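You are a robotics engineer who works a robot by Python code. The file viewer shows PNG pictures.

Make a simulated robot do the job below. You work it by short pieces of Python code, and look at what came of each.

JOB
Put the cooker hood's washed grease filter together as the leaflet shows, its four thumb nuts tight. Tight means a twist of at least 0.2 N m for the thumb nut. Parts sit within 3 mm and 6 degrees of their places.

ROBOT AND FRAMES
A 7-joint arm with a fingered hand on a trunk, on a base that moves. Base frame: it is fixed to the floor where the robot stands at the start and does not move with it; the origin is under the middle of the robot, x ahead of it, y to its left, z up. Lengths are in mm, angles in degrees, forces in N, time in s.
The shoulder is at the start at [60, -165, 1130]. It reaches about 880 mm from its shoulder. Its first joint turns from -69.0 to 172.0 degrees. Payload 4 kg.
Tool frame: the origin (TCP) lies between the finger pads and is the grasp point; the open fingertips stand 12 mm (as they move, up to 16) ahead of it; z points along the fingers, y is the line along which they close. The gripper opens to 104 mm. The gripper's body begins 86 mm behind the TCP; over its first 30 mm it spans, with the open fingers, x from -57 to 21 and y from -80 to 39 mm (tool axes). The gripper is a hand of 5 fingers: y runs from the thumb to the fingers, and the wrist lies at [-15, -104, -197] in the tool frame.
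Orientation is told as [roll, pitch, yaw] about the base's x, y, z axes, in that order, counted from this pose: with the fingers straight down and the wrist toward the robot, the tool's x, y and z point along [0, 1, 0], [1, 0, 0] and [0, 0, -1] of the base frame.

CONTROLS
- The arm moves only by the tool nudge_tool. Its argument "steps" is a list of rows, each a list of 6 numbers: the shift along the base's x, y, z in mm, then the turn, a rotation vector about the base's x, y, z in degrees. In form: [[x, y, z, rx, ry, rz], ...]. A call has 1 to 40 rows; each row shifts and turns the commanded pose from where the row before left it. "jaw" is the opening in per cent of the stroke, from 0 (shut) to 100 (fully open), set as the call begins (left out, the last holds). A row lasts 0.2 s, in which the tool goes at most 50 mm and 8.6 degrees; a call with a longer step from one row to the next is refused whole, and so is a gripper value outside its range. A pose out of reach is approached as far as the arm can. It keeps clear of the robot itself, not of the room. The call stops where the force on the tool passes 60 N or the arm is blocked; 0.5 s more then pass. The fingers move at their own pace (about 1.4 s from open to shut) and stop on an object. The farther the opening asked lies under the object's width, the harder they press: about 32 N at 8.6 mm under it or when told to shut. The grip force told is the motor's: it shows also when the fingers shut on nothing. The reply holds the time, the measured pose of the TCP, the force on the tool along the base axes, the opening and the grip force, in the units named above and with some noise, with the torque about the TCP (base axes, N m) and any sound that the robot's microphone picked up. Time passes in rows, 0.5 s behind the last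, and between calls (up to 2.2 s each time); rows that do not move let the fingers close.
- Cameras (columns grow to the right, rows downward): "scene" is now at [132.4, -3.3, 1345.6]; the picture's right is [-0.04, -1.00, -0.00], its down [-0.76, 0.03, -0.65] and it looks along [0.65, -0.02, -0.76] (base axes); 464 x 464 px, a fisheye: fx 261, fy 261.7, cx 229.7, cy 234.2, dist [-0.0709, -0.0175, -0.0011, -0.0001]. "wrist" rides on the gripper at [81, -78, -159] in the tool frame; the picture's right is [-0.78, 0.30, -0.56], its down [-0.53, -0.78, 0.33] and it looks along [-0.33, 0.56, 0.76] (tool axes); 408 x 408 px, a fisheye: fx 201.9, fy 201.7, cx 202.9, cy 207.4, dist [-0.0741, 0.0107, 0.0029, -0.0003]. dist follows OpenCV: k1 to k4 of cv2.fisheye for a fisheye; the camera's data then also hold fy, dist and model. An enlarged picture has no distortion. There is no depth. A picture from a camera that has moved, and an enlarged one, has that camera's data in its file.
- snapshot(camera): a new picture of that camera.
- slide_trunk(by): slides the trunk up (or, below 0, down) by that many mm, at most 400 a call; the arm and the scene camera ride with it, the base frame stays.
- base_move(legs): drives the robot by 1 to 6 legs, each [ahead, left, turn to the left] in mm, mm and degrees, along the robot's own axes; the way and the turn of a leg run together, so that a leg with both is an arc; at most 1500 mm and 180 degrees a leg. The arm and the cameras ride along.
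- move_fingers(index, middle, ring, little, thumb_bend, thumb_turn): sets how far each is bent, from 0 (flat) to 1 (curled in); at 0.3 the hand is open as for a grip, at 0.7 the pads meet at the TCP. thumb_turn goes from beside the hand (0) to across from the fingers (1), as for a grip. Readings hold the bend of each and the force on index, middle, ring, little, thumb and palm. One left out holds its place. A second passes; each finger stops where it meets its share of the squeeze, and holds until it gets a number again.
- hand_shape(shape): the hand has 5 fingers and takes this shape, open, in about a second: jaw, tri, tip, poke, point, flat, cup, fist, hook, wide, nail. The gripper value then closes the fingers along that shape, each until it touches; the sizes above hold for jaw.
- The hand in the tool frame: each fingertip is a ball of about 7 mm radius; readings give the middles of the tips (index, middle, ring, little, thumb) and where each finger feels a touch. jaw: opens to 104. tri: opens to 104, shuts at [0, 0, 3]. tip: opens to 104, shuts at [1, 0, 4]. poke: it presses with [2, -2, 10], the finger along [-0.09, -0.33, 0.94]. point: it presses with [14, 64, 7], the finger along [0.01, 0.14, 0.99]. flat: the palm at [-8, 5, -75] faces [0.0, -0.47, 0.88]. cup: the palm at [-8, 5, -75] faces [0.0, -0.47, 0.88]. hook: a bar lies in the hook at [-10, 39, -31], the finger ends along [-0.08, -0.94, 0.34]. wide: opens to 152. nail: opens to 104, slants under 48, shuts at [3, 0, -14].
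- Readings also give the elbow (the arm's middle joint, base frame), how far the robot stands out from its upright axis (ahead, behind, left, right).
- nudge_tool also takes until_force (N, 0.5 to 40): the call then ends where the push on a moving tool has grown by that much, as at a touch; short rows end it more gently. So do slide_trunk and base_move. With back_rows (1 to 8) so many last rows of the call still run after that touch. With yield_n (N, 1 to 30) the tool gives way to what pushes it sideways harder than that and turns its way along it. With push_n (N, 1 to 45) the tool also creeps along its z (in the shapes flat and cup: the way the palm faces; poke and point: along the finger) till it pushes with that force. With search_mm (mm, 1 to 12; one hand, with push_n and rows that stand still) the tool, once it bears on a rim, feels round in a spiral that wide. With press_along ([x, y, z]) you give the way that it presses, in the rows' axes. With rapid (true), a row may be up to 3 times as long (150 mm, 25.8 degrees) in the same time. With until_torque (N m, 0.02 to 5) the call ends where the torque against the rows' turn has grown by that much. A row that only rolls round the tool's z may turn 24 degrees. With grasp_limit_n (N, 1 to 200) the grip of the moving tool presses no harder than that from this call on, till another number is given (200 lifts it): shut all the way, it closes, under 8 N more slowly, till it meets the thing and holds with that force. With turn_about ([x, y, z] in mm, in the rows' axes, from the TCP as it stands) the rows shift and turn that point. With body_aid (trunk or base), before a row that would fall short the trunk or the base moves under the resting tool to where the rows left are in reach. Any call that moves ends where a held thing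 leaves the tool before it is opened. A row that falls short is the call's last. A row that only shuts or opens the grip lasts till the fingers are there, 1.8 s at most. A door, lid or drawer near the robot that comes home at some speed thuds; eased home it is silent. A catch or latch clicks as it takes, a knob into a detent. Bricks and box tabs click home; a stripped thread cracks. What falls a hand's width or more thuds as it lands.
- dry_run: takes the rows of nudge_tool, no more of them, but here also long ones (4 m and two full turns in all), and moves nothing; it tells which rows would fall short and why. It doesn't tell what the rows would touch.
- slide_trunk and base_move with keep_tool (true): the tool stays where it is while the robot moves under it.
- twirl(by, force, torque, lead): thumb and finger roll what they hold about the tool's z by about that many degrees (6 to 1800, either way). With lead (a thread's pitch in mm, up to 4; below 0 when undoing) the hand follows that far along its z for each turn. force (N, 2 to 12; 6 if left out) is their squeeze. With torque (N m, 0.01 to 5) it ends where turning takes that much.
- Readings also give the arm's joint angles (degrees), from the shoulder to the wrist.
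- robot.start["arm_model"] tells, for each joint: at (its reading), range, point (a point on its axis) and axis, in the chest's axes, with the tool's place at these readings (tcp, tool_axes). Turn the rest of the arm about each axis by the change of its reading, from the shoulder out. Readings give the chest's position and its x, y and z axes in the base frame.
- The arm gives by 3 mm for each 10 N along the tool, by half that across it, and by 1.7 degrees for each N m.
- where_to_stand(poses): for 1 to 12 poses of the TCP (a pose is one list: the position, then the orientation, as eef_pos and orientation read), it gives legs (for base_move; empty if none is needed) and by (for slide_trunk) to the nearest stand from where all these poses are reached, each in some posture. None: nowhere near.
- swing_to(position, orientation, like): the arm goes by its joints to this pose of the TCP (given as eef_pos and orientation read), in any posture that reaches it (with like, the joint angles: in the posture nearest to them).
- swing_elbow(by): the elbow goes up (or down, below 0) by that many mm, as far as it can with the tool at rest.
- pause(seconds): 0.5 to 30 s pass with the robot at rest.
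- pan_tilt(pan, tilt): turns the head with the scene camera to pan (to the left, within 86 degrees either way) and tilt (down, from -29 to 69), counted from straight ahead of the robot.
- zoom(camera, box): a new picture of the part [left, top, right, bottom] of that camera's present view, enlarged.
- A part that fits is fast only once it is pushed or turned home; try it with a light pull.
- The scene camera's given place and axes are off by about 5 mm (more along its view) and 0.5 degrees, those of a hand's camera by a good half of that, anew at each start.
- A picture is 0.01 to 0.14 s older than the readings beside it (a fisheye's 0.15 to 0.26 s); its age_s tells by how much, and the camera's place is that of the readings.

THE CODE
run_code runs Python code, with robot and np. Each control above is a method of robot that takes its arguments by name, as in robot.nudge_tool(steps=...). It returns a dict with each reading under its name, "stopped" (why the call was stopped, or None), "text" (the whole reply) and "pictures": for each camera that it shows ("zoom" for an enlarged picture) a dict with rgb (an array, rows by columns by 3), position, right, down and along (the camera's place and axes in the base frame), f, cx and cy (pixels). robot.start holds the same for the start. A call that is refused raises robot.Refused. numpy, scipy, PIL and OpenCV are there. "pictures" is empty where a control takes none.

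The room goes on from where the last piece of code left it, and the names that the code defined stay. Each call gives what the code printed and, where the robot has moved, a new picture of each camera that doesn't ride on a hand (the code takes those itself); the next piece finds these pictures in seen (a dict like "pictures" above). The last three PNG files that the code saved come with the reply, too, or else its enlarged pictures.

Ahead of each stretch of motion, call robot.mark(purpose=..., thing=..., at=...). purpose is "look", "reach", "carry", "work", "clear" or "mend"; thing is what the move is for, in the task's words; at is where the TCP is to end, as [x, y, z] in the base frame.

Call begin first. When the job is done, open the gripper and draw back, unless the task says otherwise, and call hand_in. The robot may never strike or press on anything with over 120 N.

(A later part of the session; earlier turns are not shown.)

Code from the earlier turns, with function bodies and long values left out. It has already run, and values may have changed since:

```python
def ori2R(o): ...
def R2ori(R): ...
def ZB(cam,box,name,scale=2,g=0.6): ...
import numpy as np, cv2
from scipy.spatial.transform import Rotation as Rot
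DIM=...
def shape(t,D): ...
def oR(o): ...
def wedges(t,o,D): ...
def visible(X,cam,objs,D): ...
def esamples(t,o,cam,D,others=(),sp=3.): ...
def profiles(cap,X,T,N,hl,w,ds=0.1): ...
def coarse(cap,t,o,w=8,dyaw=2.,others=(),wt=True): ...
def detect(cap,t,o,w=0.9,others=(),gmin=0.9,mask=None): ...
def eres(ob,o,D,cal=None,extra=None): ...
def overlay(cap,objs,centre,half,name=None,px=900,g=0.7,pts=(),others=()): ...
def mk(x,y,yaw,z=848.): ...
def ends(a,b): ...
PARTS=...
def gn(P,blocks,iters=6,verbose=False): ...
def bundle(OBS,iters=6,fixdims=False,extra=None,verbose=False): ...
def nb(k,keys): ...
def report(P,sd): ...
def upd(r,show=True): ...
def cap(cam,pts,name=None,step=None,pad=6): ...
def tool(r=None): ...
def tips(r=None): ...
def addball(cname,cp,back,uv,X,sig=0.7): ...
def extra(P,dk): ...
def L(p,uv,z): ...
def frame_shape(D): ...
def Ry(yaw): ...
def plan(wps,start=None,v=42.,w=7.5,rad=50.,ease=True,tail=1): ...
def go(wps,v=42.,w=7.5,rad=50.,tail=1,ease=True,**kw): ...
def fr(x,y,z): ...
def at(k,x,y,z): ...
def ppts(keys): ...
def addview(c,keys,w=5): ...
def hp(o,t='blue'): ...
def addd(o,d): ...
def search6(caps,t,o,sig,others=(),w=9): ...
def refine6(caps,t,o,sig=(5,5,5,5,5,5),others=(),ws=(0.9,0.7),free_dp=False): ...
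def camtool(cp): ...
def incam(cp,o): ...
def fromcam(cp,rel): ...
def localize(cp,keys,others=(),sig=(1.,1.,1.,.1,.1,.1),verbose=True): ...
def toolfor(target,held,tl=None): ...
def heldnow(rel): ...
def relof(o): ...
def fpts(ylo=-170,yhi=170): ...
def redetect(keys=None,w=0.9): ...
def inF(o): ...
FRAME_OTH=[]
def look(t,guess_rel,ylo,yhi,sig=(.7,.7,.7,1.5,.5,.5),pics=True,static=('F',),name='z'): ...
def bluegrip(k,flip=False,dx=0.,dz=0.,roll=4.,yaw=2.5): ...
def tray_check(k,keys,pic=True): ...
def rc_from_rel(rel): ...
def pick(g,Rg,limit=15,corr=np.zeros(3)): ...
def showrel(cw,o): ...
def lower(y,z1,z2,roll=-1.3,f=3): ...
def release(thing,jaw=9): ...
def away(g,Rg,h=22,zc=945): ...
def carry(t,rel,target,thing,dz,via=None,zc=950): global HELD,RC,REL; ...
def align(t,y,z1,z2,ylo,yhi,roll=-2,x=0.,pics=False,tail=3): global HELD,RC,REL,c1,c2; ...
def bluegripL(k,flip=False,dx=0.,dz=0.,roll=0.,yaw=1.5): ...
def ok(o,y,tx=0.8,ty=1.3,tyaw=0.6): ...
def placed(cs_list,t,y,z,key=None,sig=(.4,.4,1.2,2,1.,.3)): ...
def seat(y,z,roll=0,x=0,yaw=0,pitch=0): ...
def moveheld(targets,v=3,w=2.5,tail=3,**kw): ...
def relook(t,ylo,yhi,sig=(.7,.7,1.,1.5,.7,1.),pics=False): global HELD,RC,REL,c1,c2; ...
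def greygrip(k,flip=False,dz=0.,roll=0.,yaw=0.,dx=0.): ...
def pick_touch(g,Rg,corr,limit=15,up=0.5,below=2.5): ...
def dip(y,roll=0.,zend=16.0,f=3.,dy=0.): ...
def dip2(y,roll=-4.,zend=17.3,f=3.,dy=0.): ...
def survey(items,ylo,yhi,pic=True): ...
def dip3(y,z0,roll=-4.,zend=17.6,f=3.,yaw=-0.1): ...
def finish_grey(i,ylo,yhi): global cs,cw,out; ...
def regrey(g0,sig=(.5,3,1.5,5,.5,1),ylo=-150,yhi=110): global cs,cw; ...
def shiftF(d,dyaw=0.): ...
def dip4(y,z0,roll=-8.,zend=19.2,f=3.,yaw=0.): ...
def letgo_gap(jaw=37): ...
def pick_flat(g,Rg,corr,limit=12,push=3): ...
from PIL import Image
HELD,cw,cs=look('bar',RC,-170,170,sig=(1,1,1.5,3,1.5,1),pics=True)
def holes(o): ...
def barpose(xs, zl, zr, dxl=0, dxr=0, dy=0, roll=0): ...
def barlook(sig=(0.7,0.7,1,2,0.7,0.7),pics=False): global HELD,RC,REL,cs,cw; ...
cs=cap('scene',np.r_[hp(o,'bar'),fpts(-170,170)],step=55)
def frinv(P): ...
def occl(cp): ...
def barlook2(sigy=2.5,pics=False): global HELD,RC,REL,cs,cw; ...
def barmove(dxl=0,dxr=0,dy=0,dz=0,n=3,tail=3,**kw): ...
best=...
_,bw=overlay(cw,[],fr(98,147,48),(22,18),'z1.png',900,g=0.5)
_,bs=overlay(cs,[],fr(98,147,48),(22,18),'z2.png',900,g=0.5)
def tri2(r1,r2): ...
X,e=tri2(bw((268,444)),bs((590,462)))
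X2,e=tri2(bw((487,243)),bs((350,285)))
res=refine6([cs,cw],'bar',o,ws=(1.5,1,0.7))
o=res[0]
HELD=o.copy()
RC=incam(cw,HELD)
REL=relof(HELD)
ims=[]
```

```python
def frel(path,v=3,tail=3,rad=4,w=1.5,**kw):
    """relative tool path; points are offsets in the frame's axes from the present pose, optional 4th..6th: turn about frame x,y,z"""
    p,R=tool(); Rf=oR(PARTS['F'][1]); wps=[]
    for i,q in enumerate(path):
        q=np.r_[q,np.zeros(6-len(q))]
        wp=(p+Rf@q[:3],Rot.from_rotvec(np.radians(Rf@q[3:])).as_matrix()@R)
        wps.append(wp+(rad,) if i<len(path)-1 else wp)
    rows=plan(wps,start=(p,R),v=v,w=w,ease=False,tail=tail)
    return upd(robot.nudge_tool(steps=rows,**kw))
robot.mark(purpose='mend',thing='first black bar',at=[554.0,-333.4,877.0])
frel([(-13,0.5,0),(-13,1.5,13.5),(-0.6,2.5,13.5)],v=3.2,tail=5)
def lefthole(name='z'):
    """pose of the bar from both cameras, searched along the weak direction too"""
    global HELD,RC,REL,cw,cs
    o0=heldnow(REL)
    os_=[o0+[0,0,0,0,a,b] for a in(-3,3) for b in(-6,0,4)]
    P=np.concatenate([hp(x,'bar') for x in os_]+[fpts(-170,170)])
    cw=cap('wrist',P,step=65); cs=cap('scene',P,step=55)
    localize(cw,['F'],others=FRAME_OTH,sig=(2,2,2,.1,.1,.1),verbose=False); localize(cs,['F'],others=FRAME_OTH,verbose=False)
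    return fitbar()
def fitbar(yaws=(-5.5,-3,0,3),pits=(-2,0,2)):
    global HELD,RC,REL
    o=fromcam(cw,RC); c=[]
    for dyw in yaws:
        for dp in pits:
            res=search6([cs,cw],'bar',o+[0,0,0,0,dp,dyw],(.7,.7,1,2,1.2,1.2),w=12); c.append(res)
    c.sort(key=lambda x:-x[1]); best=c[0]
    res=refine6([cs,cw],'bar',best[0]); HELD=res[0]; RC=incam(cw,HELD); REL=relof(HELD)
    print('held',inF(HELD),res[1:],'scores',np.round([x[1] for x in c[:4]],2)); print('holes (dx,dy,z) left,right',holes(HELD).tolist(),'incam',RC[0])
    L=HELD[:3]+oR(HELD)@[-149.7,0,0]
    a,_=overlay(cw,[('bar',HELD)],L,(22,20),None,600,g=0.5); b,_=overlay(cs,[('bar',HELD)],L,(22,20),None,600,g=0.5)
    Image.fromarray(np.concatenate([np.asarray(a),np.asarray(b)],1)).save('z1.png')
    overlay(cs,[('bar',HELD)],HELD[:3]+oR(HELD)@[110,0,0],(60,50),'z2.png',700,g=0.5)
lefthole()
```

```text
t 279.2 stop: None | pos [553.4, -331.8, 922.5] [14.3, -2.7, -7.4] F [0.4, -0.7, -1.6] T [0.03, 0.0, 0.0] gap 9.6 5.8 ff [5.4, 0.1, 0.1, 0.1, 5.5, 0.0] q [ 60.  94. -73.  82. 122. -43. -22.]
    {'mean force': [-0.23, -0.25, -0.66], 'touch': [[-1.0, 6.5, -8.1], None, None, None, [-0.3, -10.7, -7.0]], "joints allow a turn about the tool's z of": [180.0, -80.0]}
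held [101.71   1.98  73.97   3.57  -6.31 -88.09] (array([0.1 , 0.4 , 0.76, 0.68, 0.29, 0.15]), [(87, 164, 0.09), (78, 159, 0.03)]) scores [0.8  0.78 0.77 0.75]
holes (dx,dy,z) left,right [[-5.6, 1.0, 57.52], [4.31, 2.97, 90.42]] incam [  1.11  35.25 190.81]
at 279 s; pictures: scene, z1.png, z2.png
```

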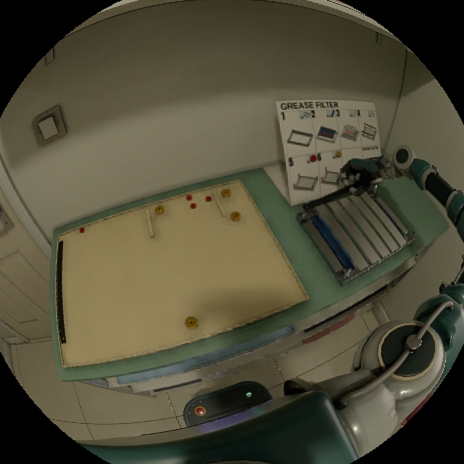

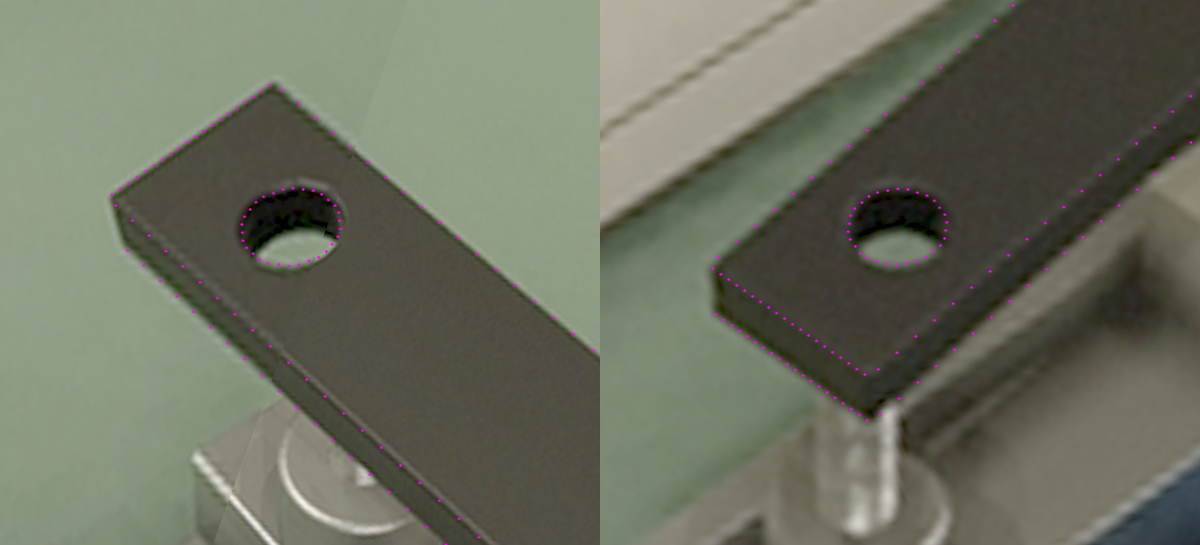

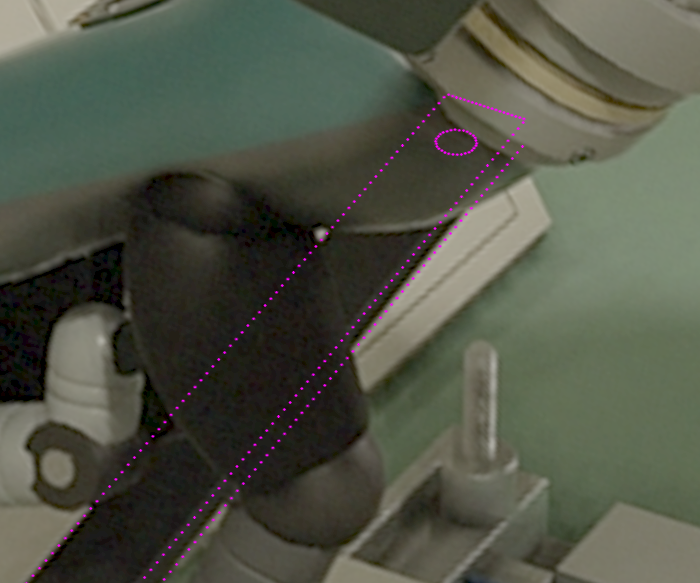

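```python
def watch(n=3,sec=0.5,ctr=None):
    ims=[]; L=HELD[:3]+oR(HELD)@[-149.7,0,0] if ctr is None else ctr
    for i in range(n):
        r=upd(robot.pause(seconds=sec),show=False)
        c=cap('wrist',np.array([L+[a,b,0] for a in(-18,18) for b in(-18,18)]),step=65); c['dp']=cw['dp']
        im,_=overlay(c,[('bar',HELD)],L,(26,20),None,400,g=0.5); ims.append(np.asarray(im))
    Image.fromarray(np.concatenate(ims,1)).save('z1.png')
watch(4)
```

```text
at 281 s; pictures: scene, z1.png
```

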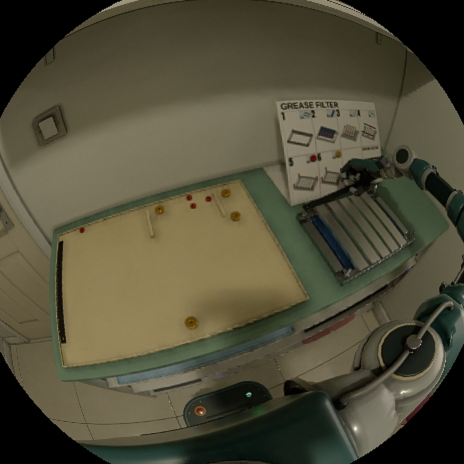

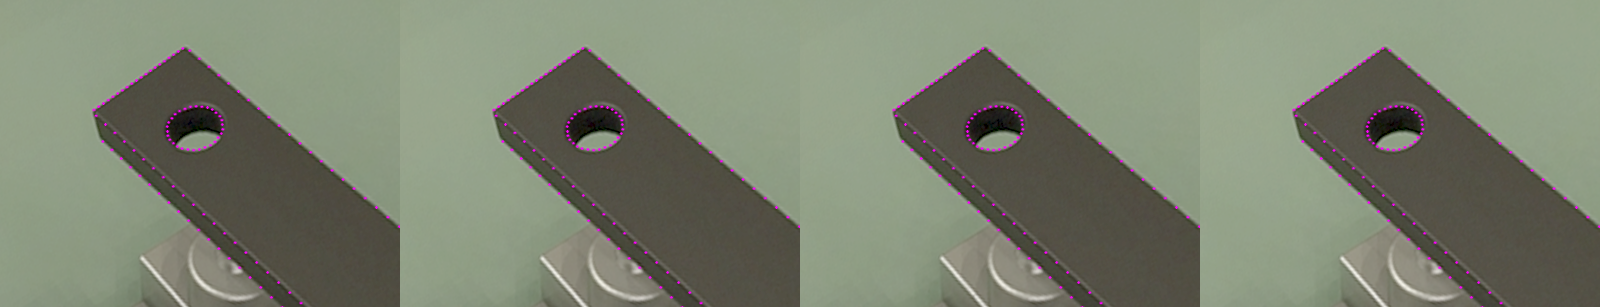

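```python
frel([(5.6,0,-3.2)],v=2.2,tail=2)
lefthole()
```

```text
t 282.3 stop: None | pos [559.8, -332.1, 920.1] [14.3, -2.7, -7.3] F [-0.6, 0.2, -1.5] T [-0.03, 0.01, -0.01] gap 10.1 6.1 ff [5.2, 0.1, 0.0, 0.1, 5.3, 0.0] q [ 60.  93. -73.  80. 122. -43. -22.]
    {'mean force': [0.51, 0.32, -0.82], 'touch': [[-0.6, 7.1, -7.8], None, None, None, [-1.4, -7.8, -6.8]], "joints allow a turn about the tool's z of": [180.0, -70.0]}
held [108.75   2.58  69.64   1.14  -6.   -86.16] (array([0.1 , 0.48, 0.85, 0.66, 0.32, 0.18]), [(85, 164, 0.11), (77, 159, 0.05)]) scores [0.77 0.76 0.76 0.76]
holes (dx,dy,z) left,right [[-3.56, 1.43, 53.99], [16.36, 3.73, 85.29]] incam [  0.89  34.97 191.93]
at 282 s; pictures: scene, z1.png, z2.png
```

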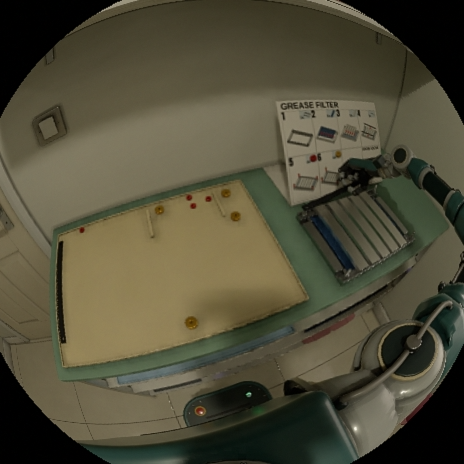

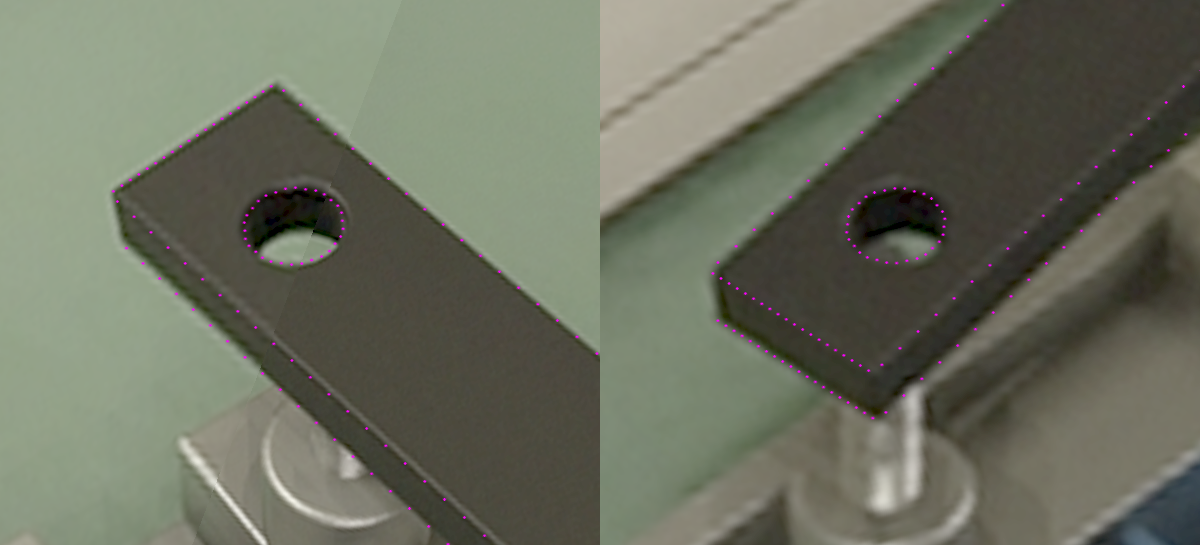

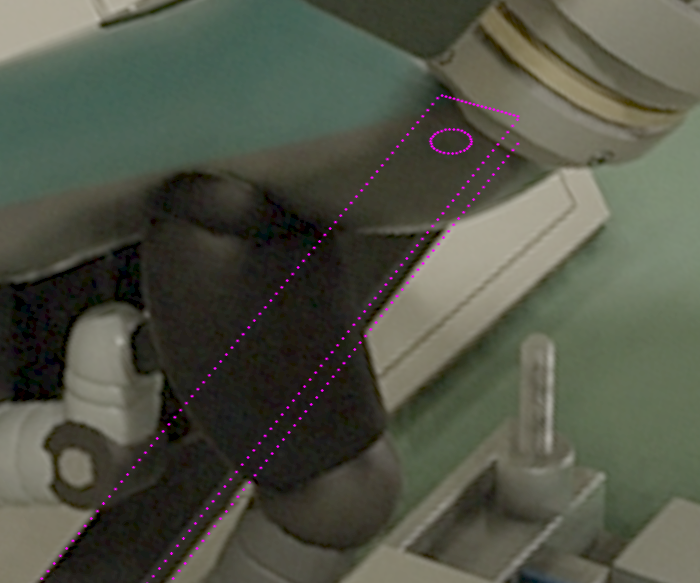

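```python
frel([(3.4,-0.3,0)],v=1.7,tail=2)
lefthole()
```

```text
t 283.4 stop: None | pos [563.3, -332.8, 919.9] [14.3, -2.7, -7.4] F [-1.0, 0.5, -1.8] T [0.02, -0.02, 0.01] gap 10.1 6.2 ff [5.4, 0.1, 0.0, 0.0, 5.3, 0.1] q [ 60.  92. -73.  80. 121. -44. -22.]
    {'mean force': [-0.18, -0.24, -0.74], 'touch': [[-1.8, 7.1, -8.5], None, None, None, [-1.1, -8.5, -7.1]], "joints allow a turn about the tool's z of": [170.0, -70.0]}
held [111.58   2.02  69.79   1.09  -6.11 -86.2 ] (array([0.11, 0.46, 0.81, 0.66, 0.31, 0.18]), [(85, 164, 0.1), (77, 159, 0.08)]) scores [0.82 0.78 0.77 0.72]
holes (dx,dy,z) left,right [[-0.64, 0.84, 53.85], [19.11, 3.2, 85.74]] incam [  0.96  35.01 191.89]
at 283 s; pictures: scene, z1.png, z2.png
```

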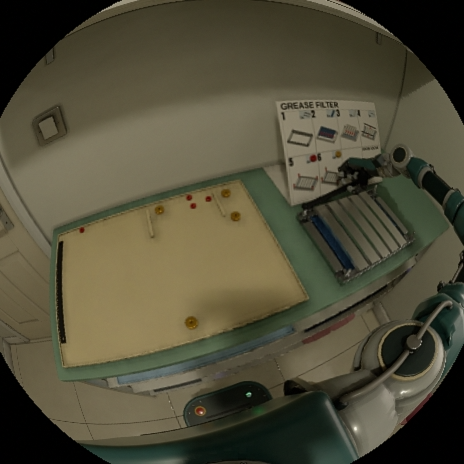

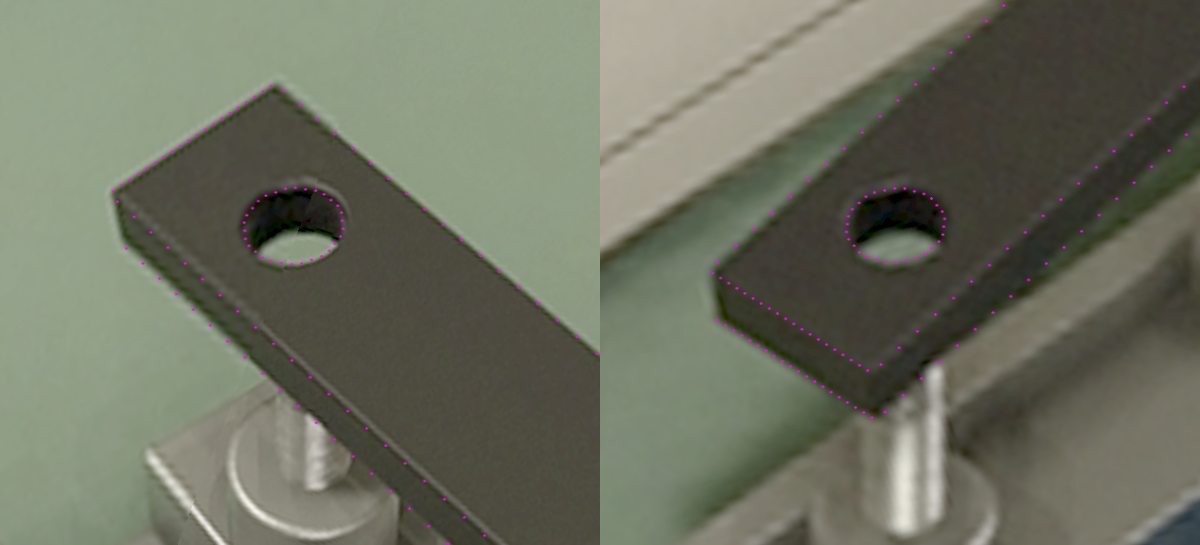

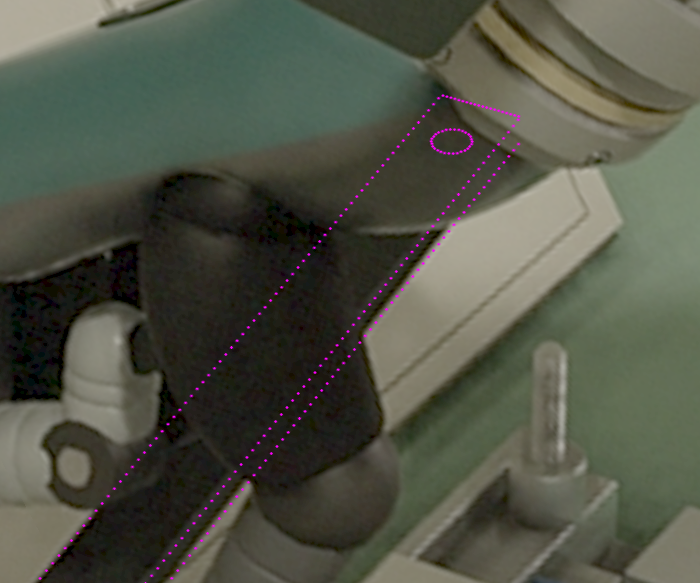

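```python
def frows(rows,tail=2,**kw):
    Rf=oR(PARTS['F'][1]); out=[]
    for q in rows:
        q=np.r_[q,np.zeros(6-len(q))]; out.append(np.r_[Rf@q[:3],Rf@q[3:]].tolist())
    return upd(robot.nudge_tool(steps=out+[[0]*6]*tail,**kw))
frows([(0.6,-0.3,-1.0),(0,-0.2,-1.6),(0,-0.2,-1.8),(0,-0.1,-2)])
lefthole()
```

```text
t 284.8 stop: None | pos [564.2, -334.1, 913.0] [14.3, -2.7, -7.4] F [1.4, -0.9, -0.2] T [-0.02, 0.0, -0.01] gap 10.1 6.1 ff [5.6, 0.1, 0.0, 0.0, 5.3, 0.0] q [ 60.  92. -73.  79. 122. -43. -23.]
    {'mean force': [-0.06, -0.1, -0.7], 'touch': [[-1.6, 6.9, -7.5], None, None, None, [-0.7, -8.9, -7.2]], "joints allow a turn about the tool's z of": [170.0, -70.0]}
held [112.26   2.42  63.72   1.4   -4.47 -86.19] (array([0.11, 0.44, 0.78, 0.65, 0.3 , 0.17]), [(87, 164, 0.1), (79, 159, 0.09)]) scores [0.81 0.79 0.74 0.71]
holes (dx,dy,z) left,right [[-0.02, 1.63, 52.05], [19.84, 3.2, 75.38]] incam [  0.53  34.79 191.88]
at 285 s; pictures: scene, z1.png, z2.png
```

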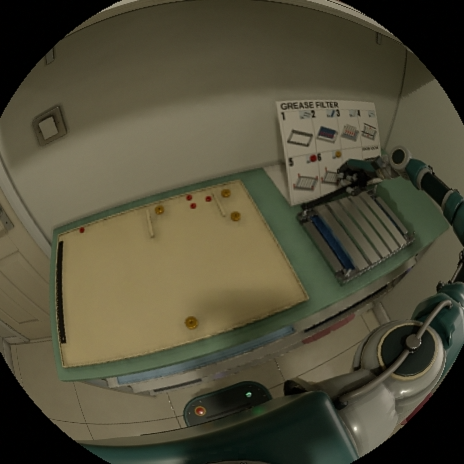

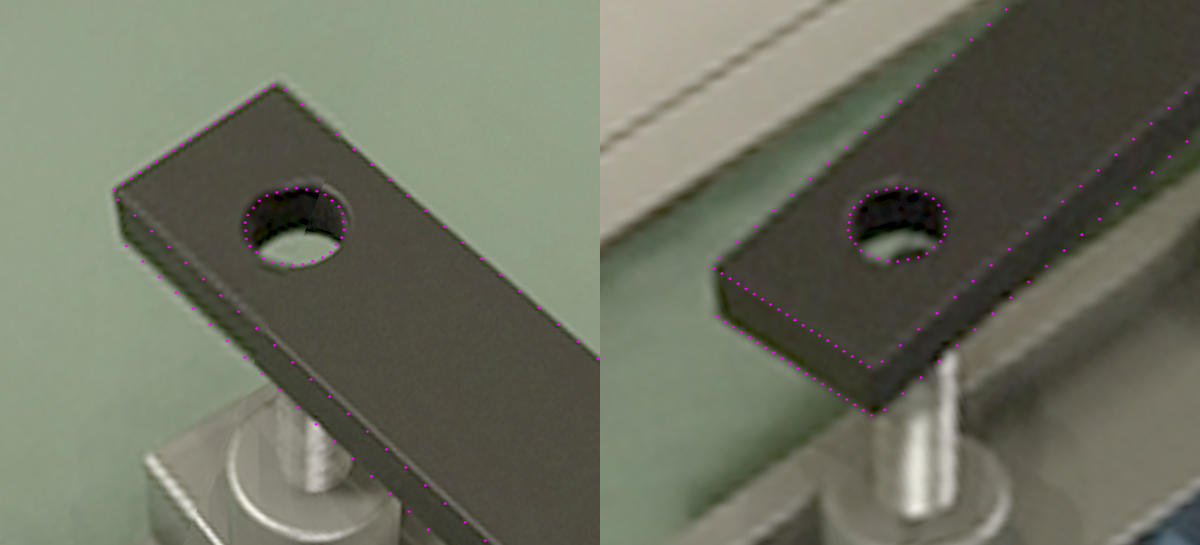

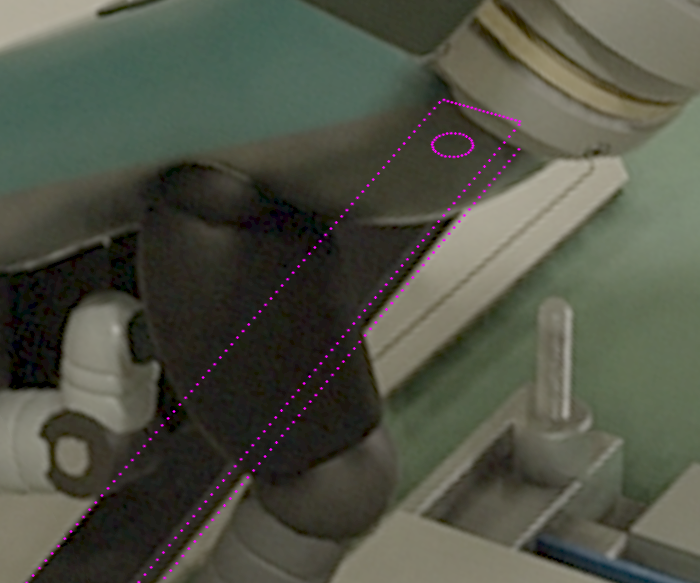

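```python
frows([(0,-0.6,0),(0,-0.6,-0.5),(0,-0.5,-1.0)],tail=3)
lefthole()
```

```text
t 286.1 stop: None | pos [564.6, -335.5, 912.0] [14.3, -2.7, -7.3] F [-0.4, 0.7, -0.8] T [-0.02, 0.04, 0.01] gap 9.8 6.3 ff [5.3, 0.0, 0.0, 0.0, 5.1, 0.0] q [ 60.  91. -73.  79. 122. -43. -24.]
    {'mean force': [0.18, 0.96, -0.78], 'touch': [[-0.6, 7.6, -8.4], None, None, None, [-1.4, -8.4, -7.2]], "joints allow a turn about the tool's z of": [170.0, -70.0]}
held [112.82   0.52  61.99   1.07  -6.1  -86.06] (array([0.11, 0.47, 0.85, 0.66, 0.32, 0.18]), [(86, 164, 0.11), (79, 159, 0.05)]) scores [0.83 0.79 0.74 0.73]
holes (dx,dy,z) left,right [[0.23, -0.68, 46.07], [20.71, 1.72, 77.91]] incam [  0.65  34.89 191.88]
at 286 s; pictures: scene, z1.png, z2.png
```

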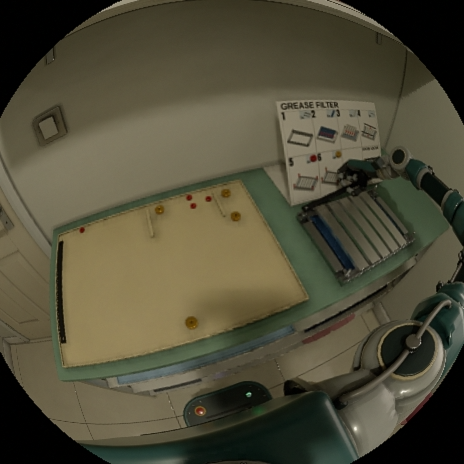

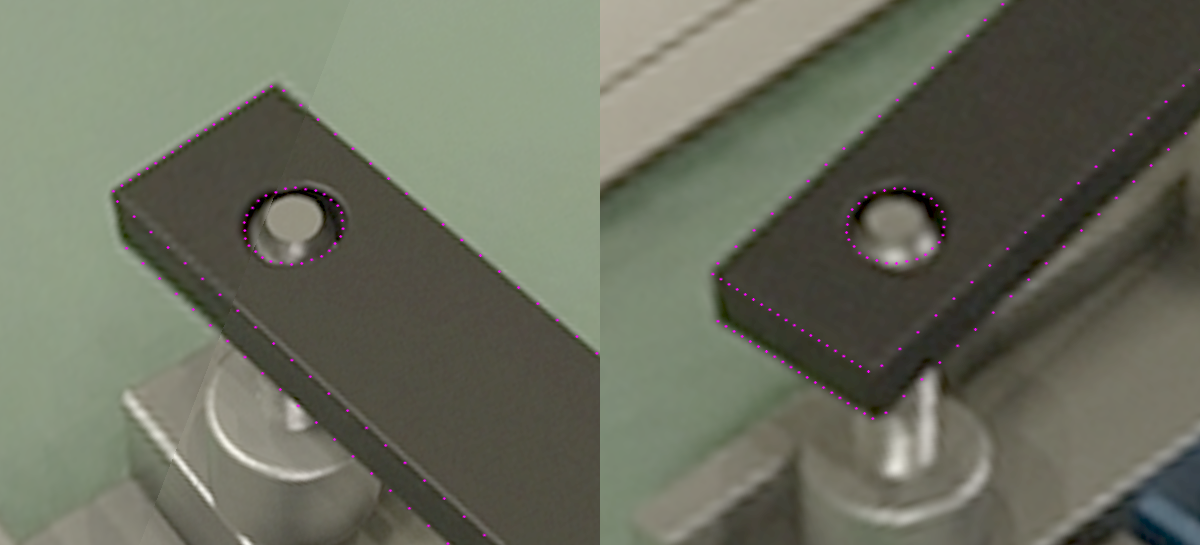

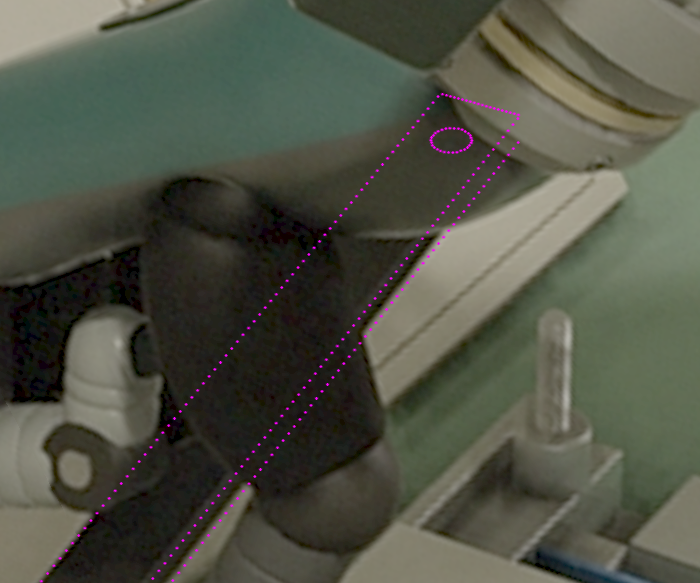

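```python
tg=barpose(102.35,43,54.8,dy=-0.1,roll=0.5); print(holes(tg))
pp,RR=toolfor(tg,HELD); print(pp,R2ori(RR))
p2,R2=toolfor(barpose(102.35,26,37.8,dy=-0.1,roll=0.5),HELD)
print(robot.dry_run(steps=plan([(pp,RR),(p2,R2)],v=3,w=1,tail=0))['text'][:80])
moveheld([tg],v=2.5,w=1.0,tail=3)
lefthole()
```

```text
[[ 0.   -0.1  43.  ]
 [ 0.    0.13 54.8 ]]
[ 554.11 -334.52  898.87] [ 18.1   -1.87 -11.44]
every row is in reach
fingertips at the last pose, as now bent (base frame): [[5
t 288.6 stop: None | pos [551.8, -334.8, 900.1] [17.8, -1.9, -11.4] F [0.1, 1.1, -1.6] T [0.0, 0.03, 0.02] gap 9.7 6.2 ff [5.4, 0.0, 0.1, 0.0, 5.3, 0.0] q [ 58.  93. -75.  80. 127. -40. -23.]
    {'mean force': [0.11, 0.29, -0.49], 'touch': [[-0.5, 6.4, -7.2], None, None, None, [-1.2, -8.9, -7.1]], "joints allow a turn about the tool's z of": [170.0, -70.0]}
held [101.04  -0.19  49.72   1.97  -3.22 -90.31] (array([0.11, 0.34, 0.63, 0.62, 0.24, 0.14]), [(81, 164, 0.1), (77, 159, 0.03)]) scores [0.8  0.78 0.77 0.71]
holes (dx,dy,z) left,right [[-0.51, -0.42, 41.29], [-2.11, 0.05, 58.14]] incam [  0.89  34.75 190.27]
at 289 s; pictures: scene, z1.png, z2.png
```

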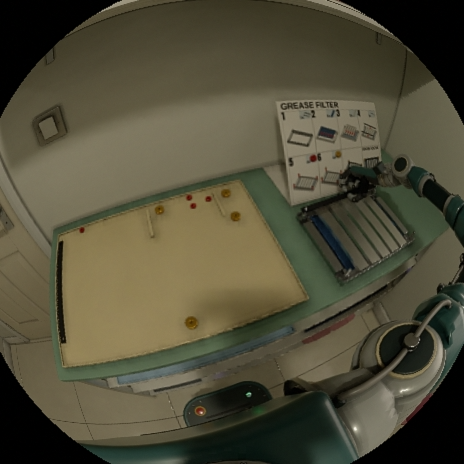

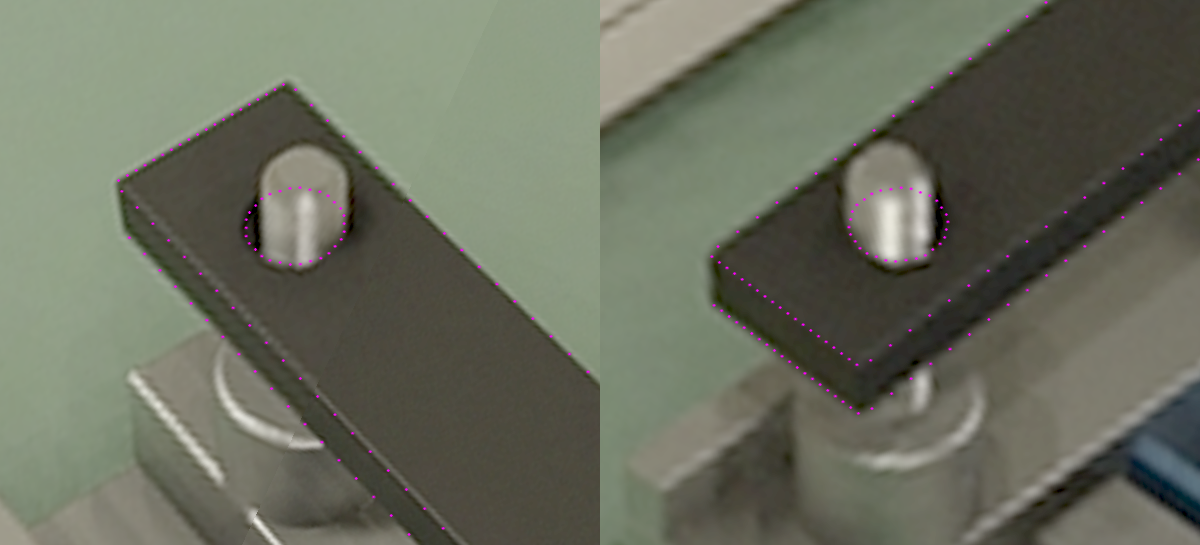

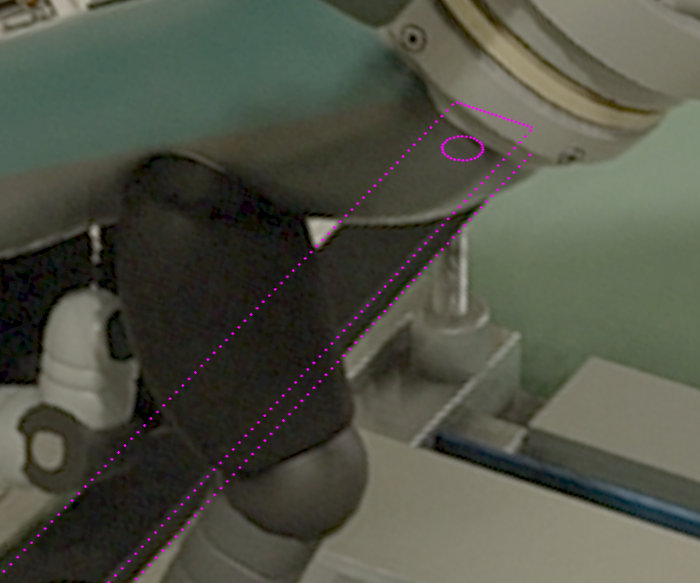

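```python
frows([(0.6,0.1,-0.5,0,0,0.12),(0.4,0.1,-1.2,0,0,0.1),(0,0,-1.5,0.3,0,0),(0,0,-1.5,0.3,0,0),(0,0,-1.5,0.3,0,0),(0,0,-1.5,0,0,0)],tail=3)
lefthole()
```

```text
t 290.6 stop: None | pos [554.6, -334.7, 890.2] [18.7, -1.8, -11.1] F [0.3, -0.2, -0.6] T [-0.03, -0.01, -0.06] gap 9.7 6.0 ff [5.5, 0.1, 0.0, 0.0, 5.4, 0.1] q [ 57.  92. -76.  78. 130. -40. -25.]
    {'mean force': [0.34, 0.11, -0.78], 'touch': [[-1.9, 6.7, -8.3], None, None, None, [-1.5, -9.0, -6.5]], "joints allow a turn about the tool's z of": [170.0, -70.0]}
held [102.96  -0.65  40.65   2.63  -0.97 -89.58] (array([0.11, 0.14, 0.22, 0.63, 0.08, 0.06]), [(87, 164, 0.11), (74, 159, 0.04)]) scores [0.82 0.82 0.78 0.74]
holes (dx,dy,z) left,right [[-0.48, -0.68, 38.12], [1.7, -0.63, 43.18]] incam [  0.92  34.92 191.61]
at 291 s; pictures: scene, z1.png, z2.png
```

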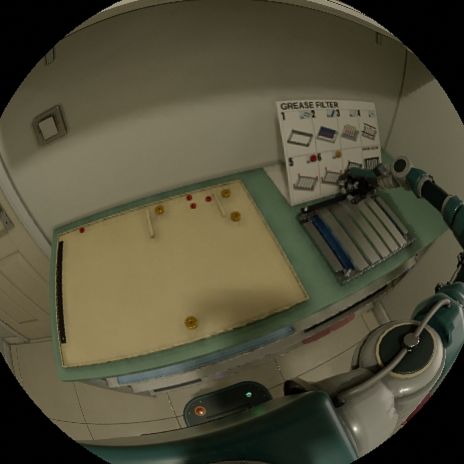

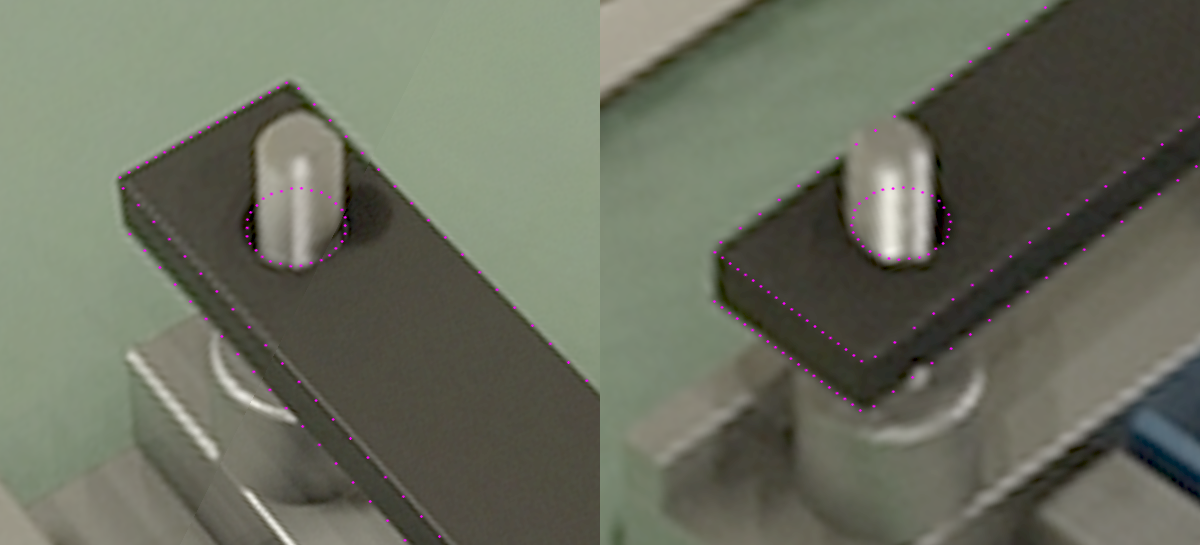

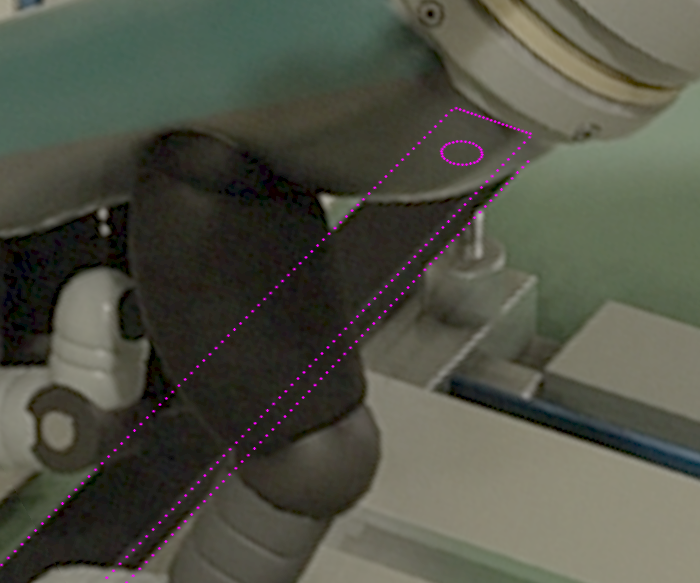

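```python
robot.mark(purpose='carry',thing='first black bar',at=[554.0,-334.3,880.0])
frows([(-0.3,0.3,-2.5),(0,0,-3),(0,0,-3),(0,0,-1.5)],tail=1,until_force=4)
robot.mark(purpose='clear',thing='first black bar',at=[554.0,-334.3,930.0])
r=upd(robot.nudge_tool(steps=[[0]*6]*2,jaw=27))
ZB('scene',[295,165,395,215],'z1.png',2,g=0.55)
ZB('wrist',[60,110,280,280],'z2.png',2,g=0.55)
```

```text
t 291.9 stop: None | pos [554.0, -334.6, 880.8] [18.7, -1.9, -10.8] F [0.9, -1.3, -0.3] T [-0.02, -0.01, -0.01] gap 9.7 5.7 ff [5.6, 0.1, 0.0, 0.0, 5.4, 0.1] q [ 57.  91. -76.  77. 131. -39. -27.]
    {'touch': [[-0.7, 7.6, -8.0], None, None, None, [-1.1, -9.4, -6.3]], "joints allow a turn about the tool's z of": [170.0, -60.0]}
t 293.4 stop: None | pos [554.0, -334.6, 881.1] [18.7, -1.9, -10.8] F [0.7, -1.0, 0.2] T [0.03, -0.02, 0.0] gap 27.2 0.2 ff [0.0, 0.1, 0.0, 0.1, 0.0, 0.0] q [ 57.  91. -76.  77. 131. -39. -27.]
    {'mean force': [0.01, 0.14, -0.13], "joints allow a turn about the tool's z of": [170.0, -60.0]}
at 293 s; pictures: scene, z1.png, z2.png
```

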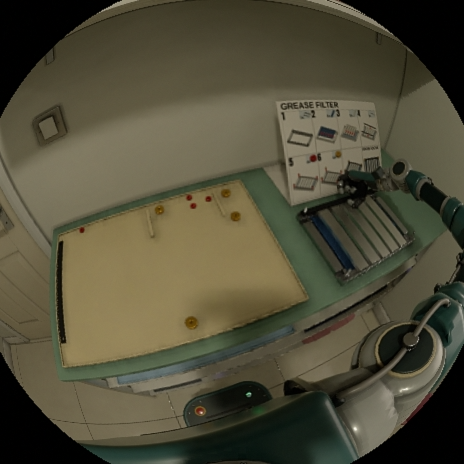

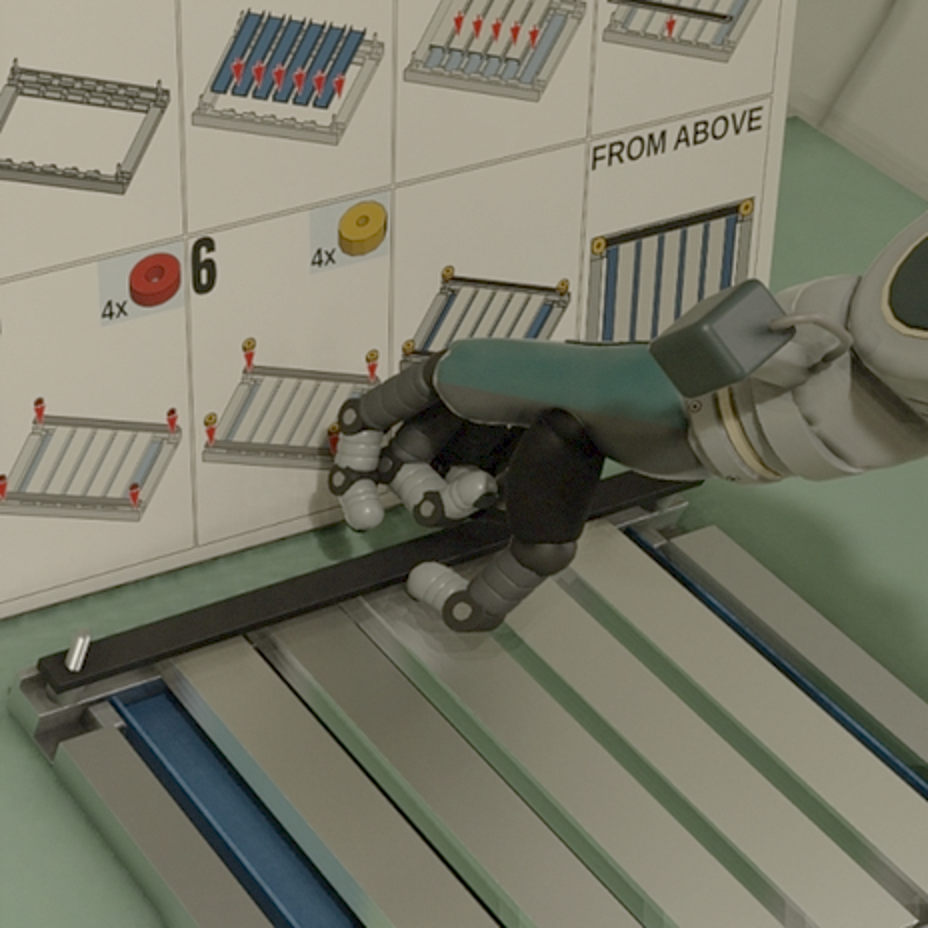

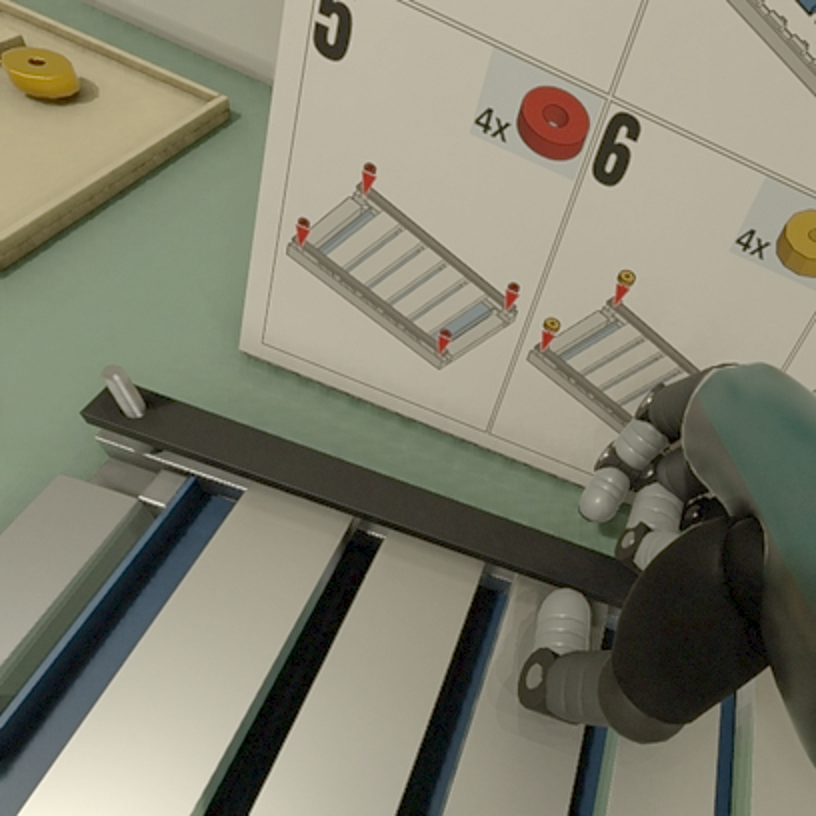

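```python
p,R=tool()
oR2=PARTS['R2'][1]; Rg=Ry(oR2[5]+90)
tipI=np.array([2.5,35.5,3]); corr=np.array([0,-1.5,0])
g=oR2[:3]+[0,0,5.3+7]-Rg@tipI+corr; print(g)
w1=[(p+[0,0,30],R,10),(p+[5,60,75],ori2R([8,-1,0]))]
rows1=plan(w1,tail=0)
w2=[(np.array([620,100,965]),Ry(45),60),(g+[-5,-40,70],Rg,30),(g+[0,0,18],Rg)]
print(robot.dry_run(steps=rows1+plan(w2,start=w1[-1][:2],tail=0)+[[0,0,-20,0,0,0]])['text'][:200])
robot.mark(purpose='clear',thing='first black bar',at=np.round(w1[-1][0],1).tolist())
upd(robot.nudge_tool(steps=rows1))
robot.mark(purpose='reach',thing='second black bar',at=np.round(g,1).tolist())
r=go(w2,tail=2,jaw=55)
print(r['fingertips'])
ZB('scene',[295,165,425,285],'z2.png',2,g=0.55)
cw,pc,Rc=tray_check('R2',['R2','W4','N4'])
print(tips())
```

```text
[689.17 464.63 871.72]
every row is in reach
fingertips at the last pose, as now bent (base frame): [[690.0, 486.0, 883.0], [697.0, 460.0, 918.0], [712.0, 454.0, 926.0], [724.0, 451.0, 933.0], [683.0, 444.0, 885.0]]
t 294.8 stop: None | pos [558.8, -273.9, 955.6] [7.9, -0.8, -0.3] F [0.0, 0.3, 0.5] T [-0.01, -0.01, 0.01] gap 27.2 0.0 ff [0.1, 0.0, 0.2, 0.0, 0.0, 0.1] q [ 60.  95. -66.  95. 106. -48. -10.]
    {"joints allow a turn about the tool's z of": [190.0, -100.0]}
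t 300.0 stop: None | pos [687.8, 464.0, 889.7] [0.0, -0.4, 81.3] F [-0.8, 0.3, 0.6] T [-0.01, -0.01, 0.01] gap 56.4 0.0 ff [0.0, 0.0, 0.0, 0.1, 0.0, 0.0] q [ 76.  -3. -84.  67.  88. -56. -23.]
    {'mean force': [-0.15, 0.35, -0.09], "joints allow a turn about the tool's z of": [110.0, -40.0]}
[[0.5, 36.2, -7.8], [-8.8, -4.0, -47.3], [-24.6, -7.6, -55.4], [-36.1, -7.6, -62.6], [-0.7, -36.0, -7.5]]
loc wrist shift [-0.45  2.81 -0.14] rot [-0.06  0.02  0.02] n 212 / 224 med 0.07
tool by camera [688.56 466.92 889.95] reading [687.8 464.  889.7]
[[692.77 499.8  897.75]
 [695.84 458.39 936.97]
 [710.91 452.38 945.05]
 [722.27 450.6  952.25]
 [683.04 428.26 896.95]]
at 300 s; pictures: scene, z2.png, z1.png
```

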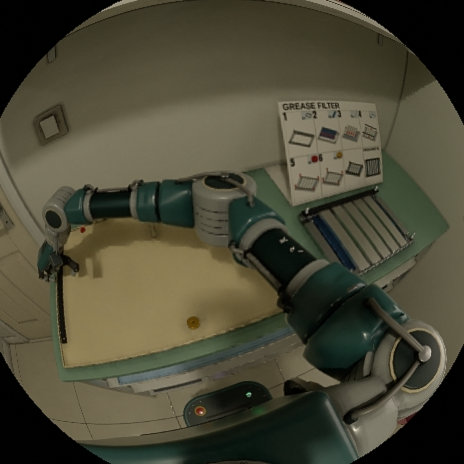

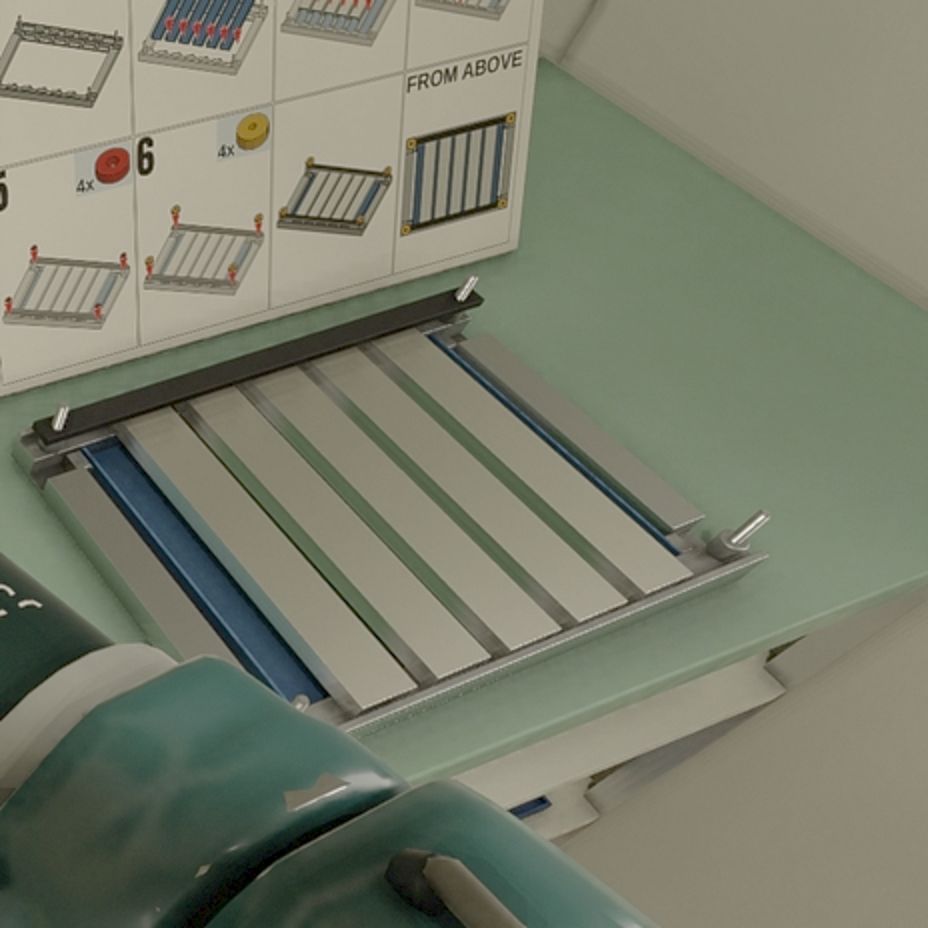

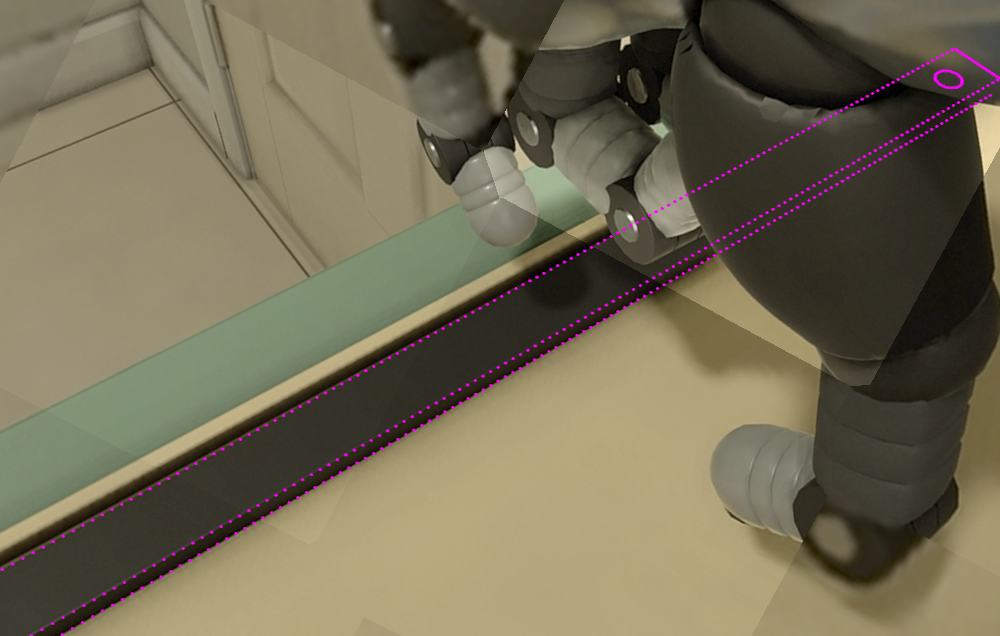

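```python
p,R=tool(); corr=p-pc; print(corr)
g=oR2[:3]+[0,0,5.3+7]-Rg@np.array([2,58,3])+corr
r=go([(g+[0,0,8],Rg)],v=9,tail=2,jaw=100)
print(r['fingertips'],tips()[[0,4]]-corr, oR2)
ZB('wrist',[140,130,280,330],'z1.png',2,g=0.55)
```

```text
[-0.76 -2.92 -0.25]
t 301.4 stop: None | pos [685.1, 441.5, 881.1] [0.3, 0.0, 81.3] F [-0.2, -0.6, 0.1] T [0.01, -0.01, 0.02] gap 100.6 0.0 ff [0.0, 0.0, 0.0, 0.0, 0.0, 0.2] q [ 75.   0. -84.  71.  88. -56. -23.]
    {'mean force': [0.3, 0.33, -0.27], "joints allow a turn about the tool's z of": [120.0, -50.0]}
[[-0.5, 56.3, 2.8], [-8.8, -4.0, -47.3], [-24.6, -7.6, -55.4], [-36.1, -7.6, -62.6], [-0.3, -58.9, 2.2]] [[694.85 500.   878.55]
 [677.23 386.15 879.15]] [692.06 501.6  856.42   0.     0.    -8.68]
at 301 s; pictures: scene, z1.png
```

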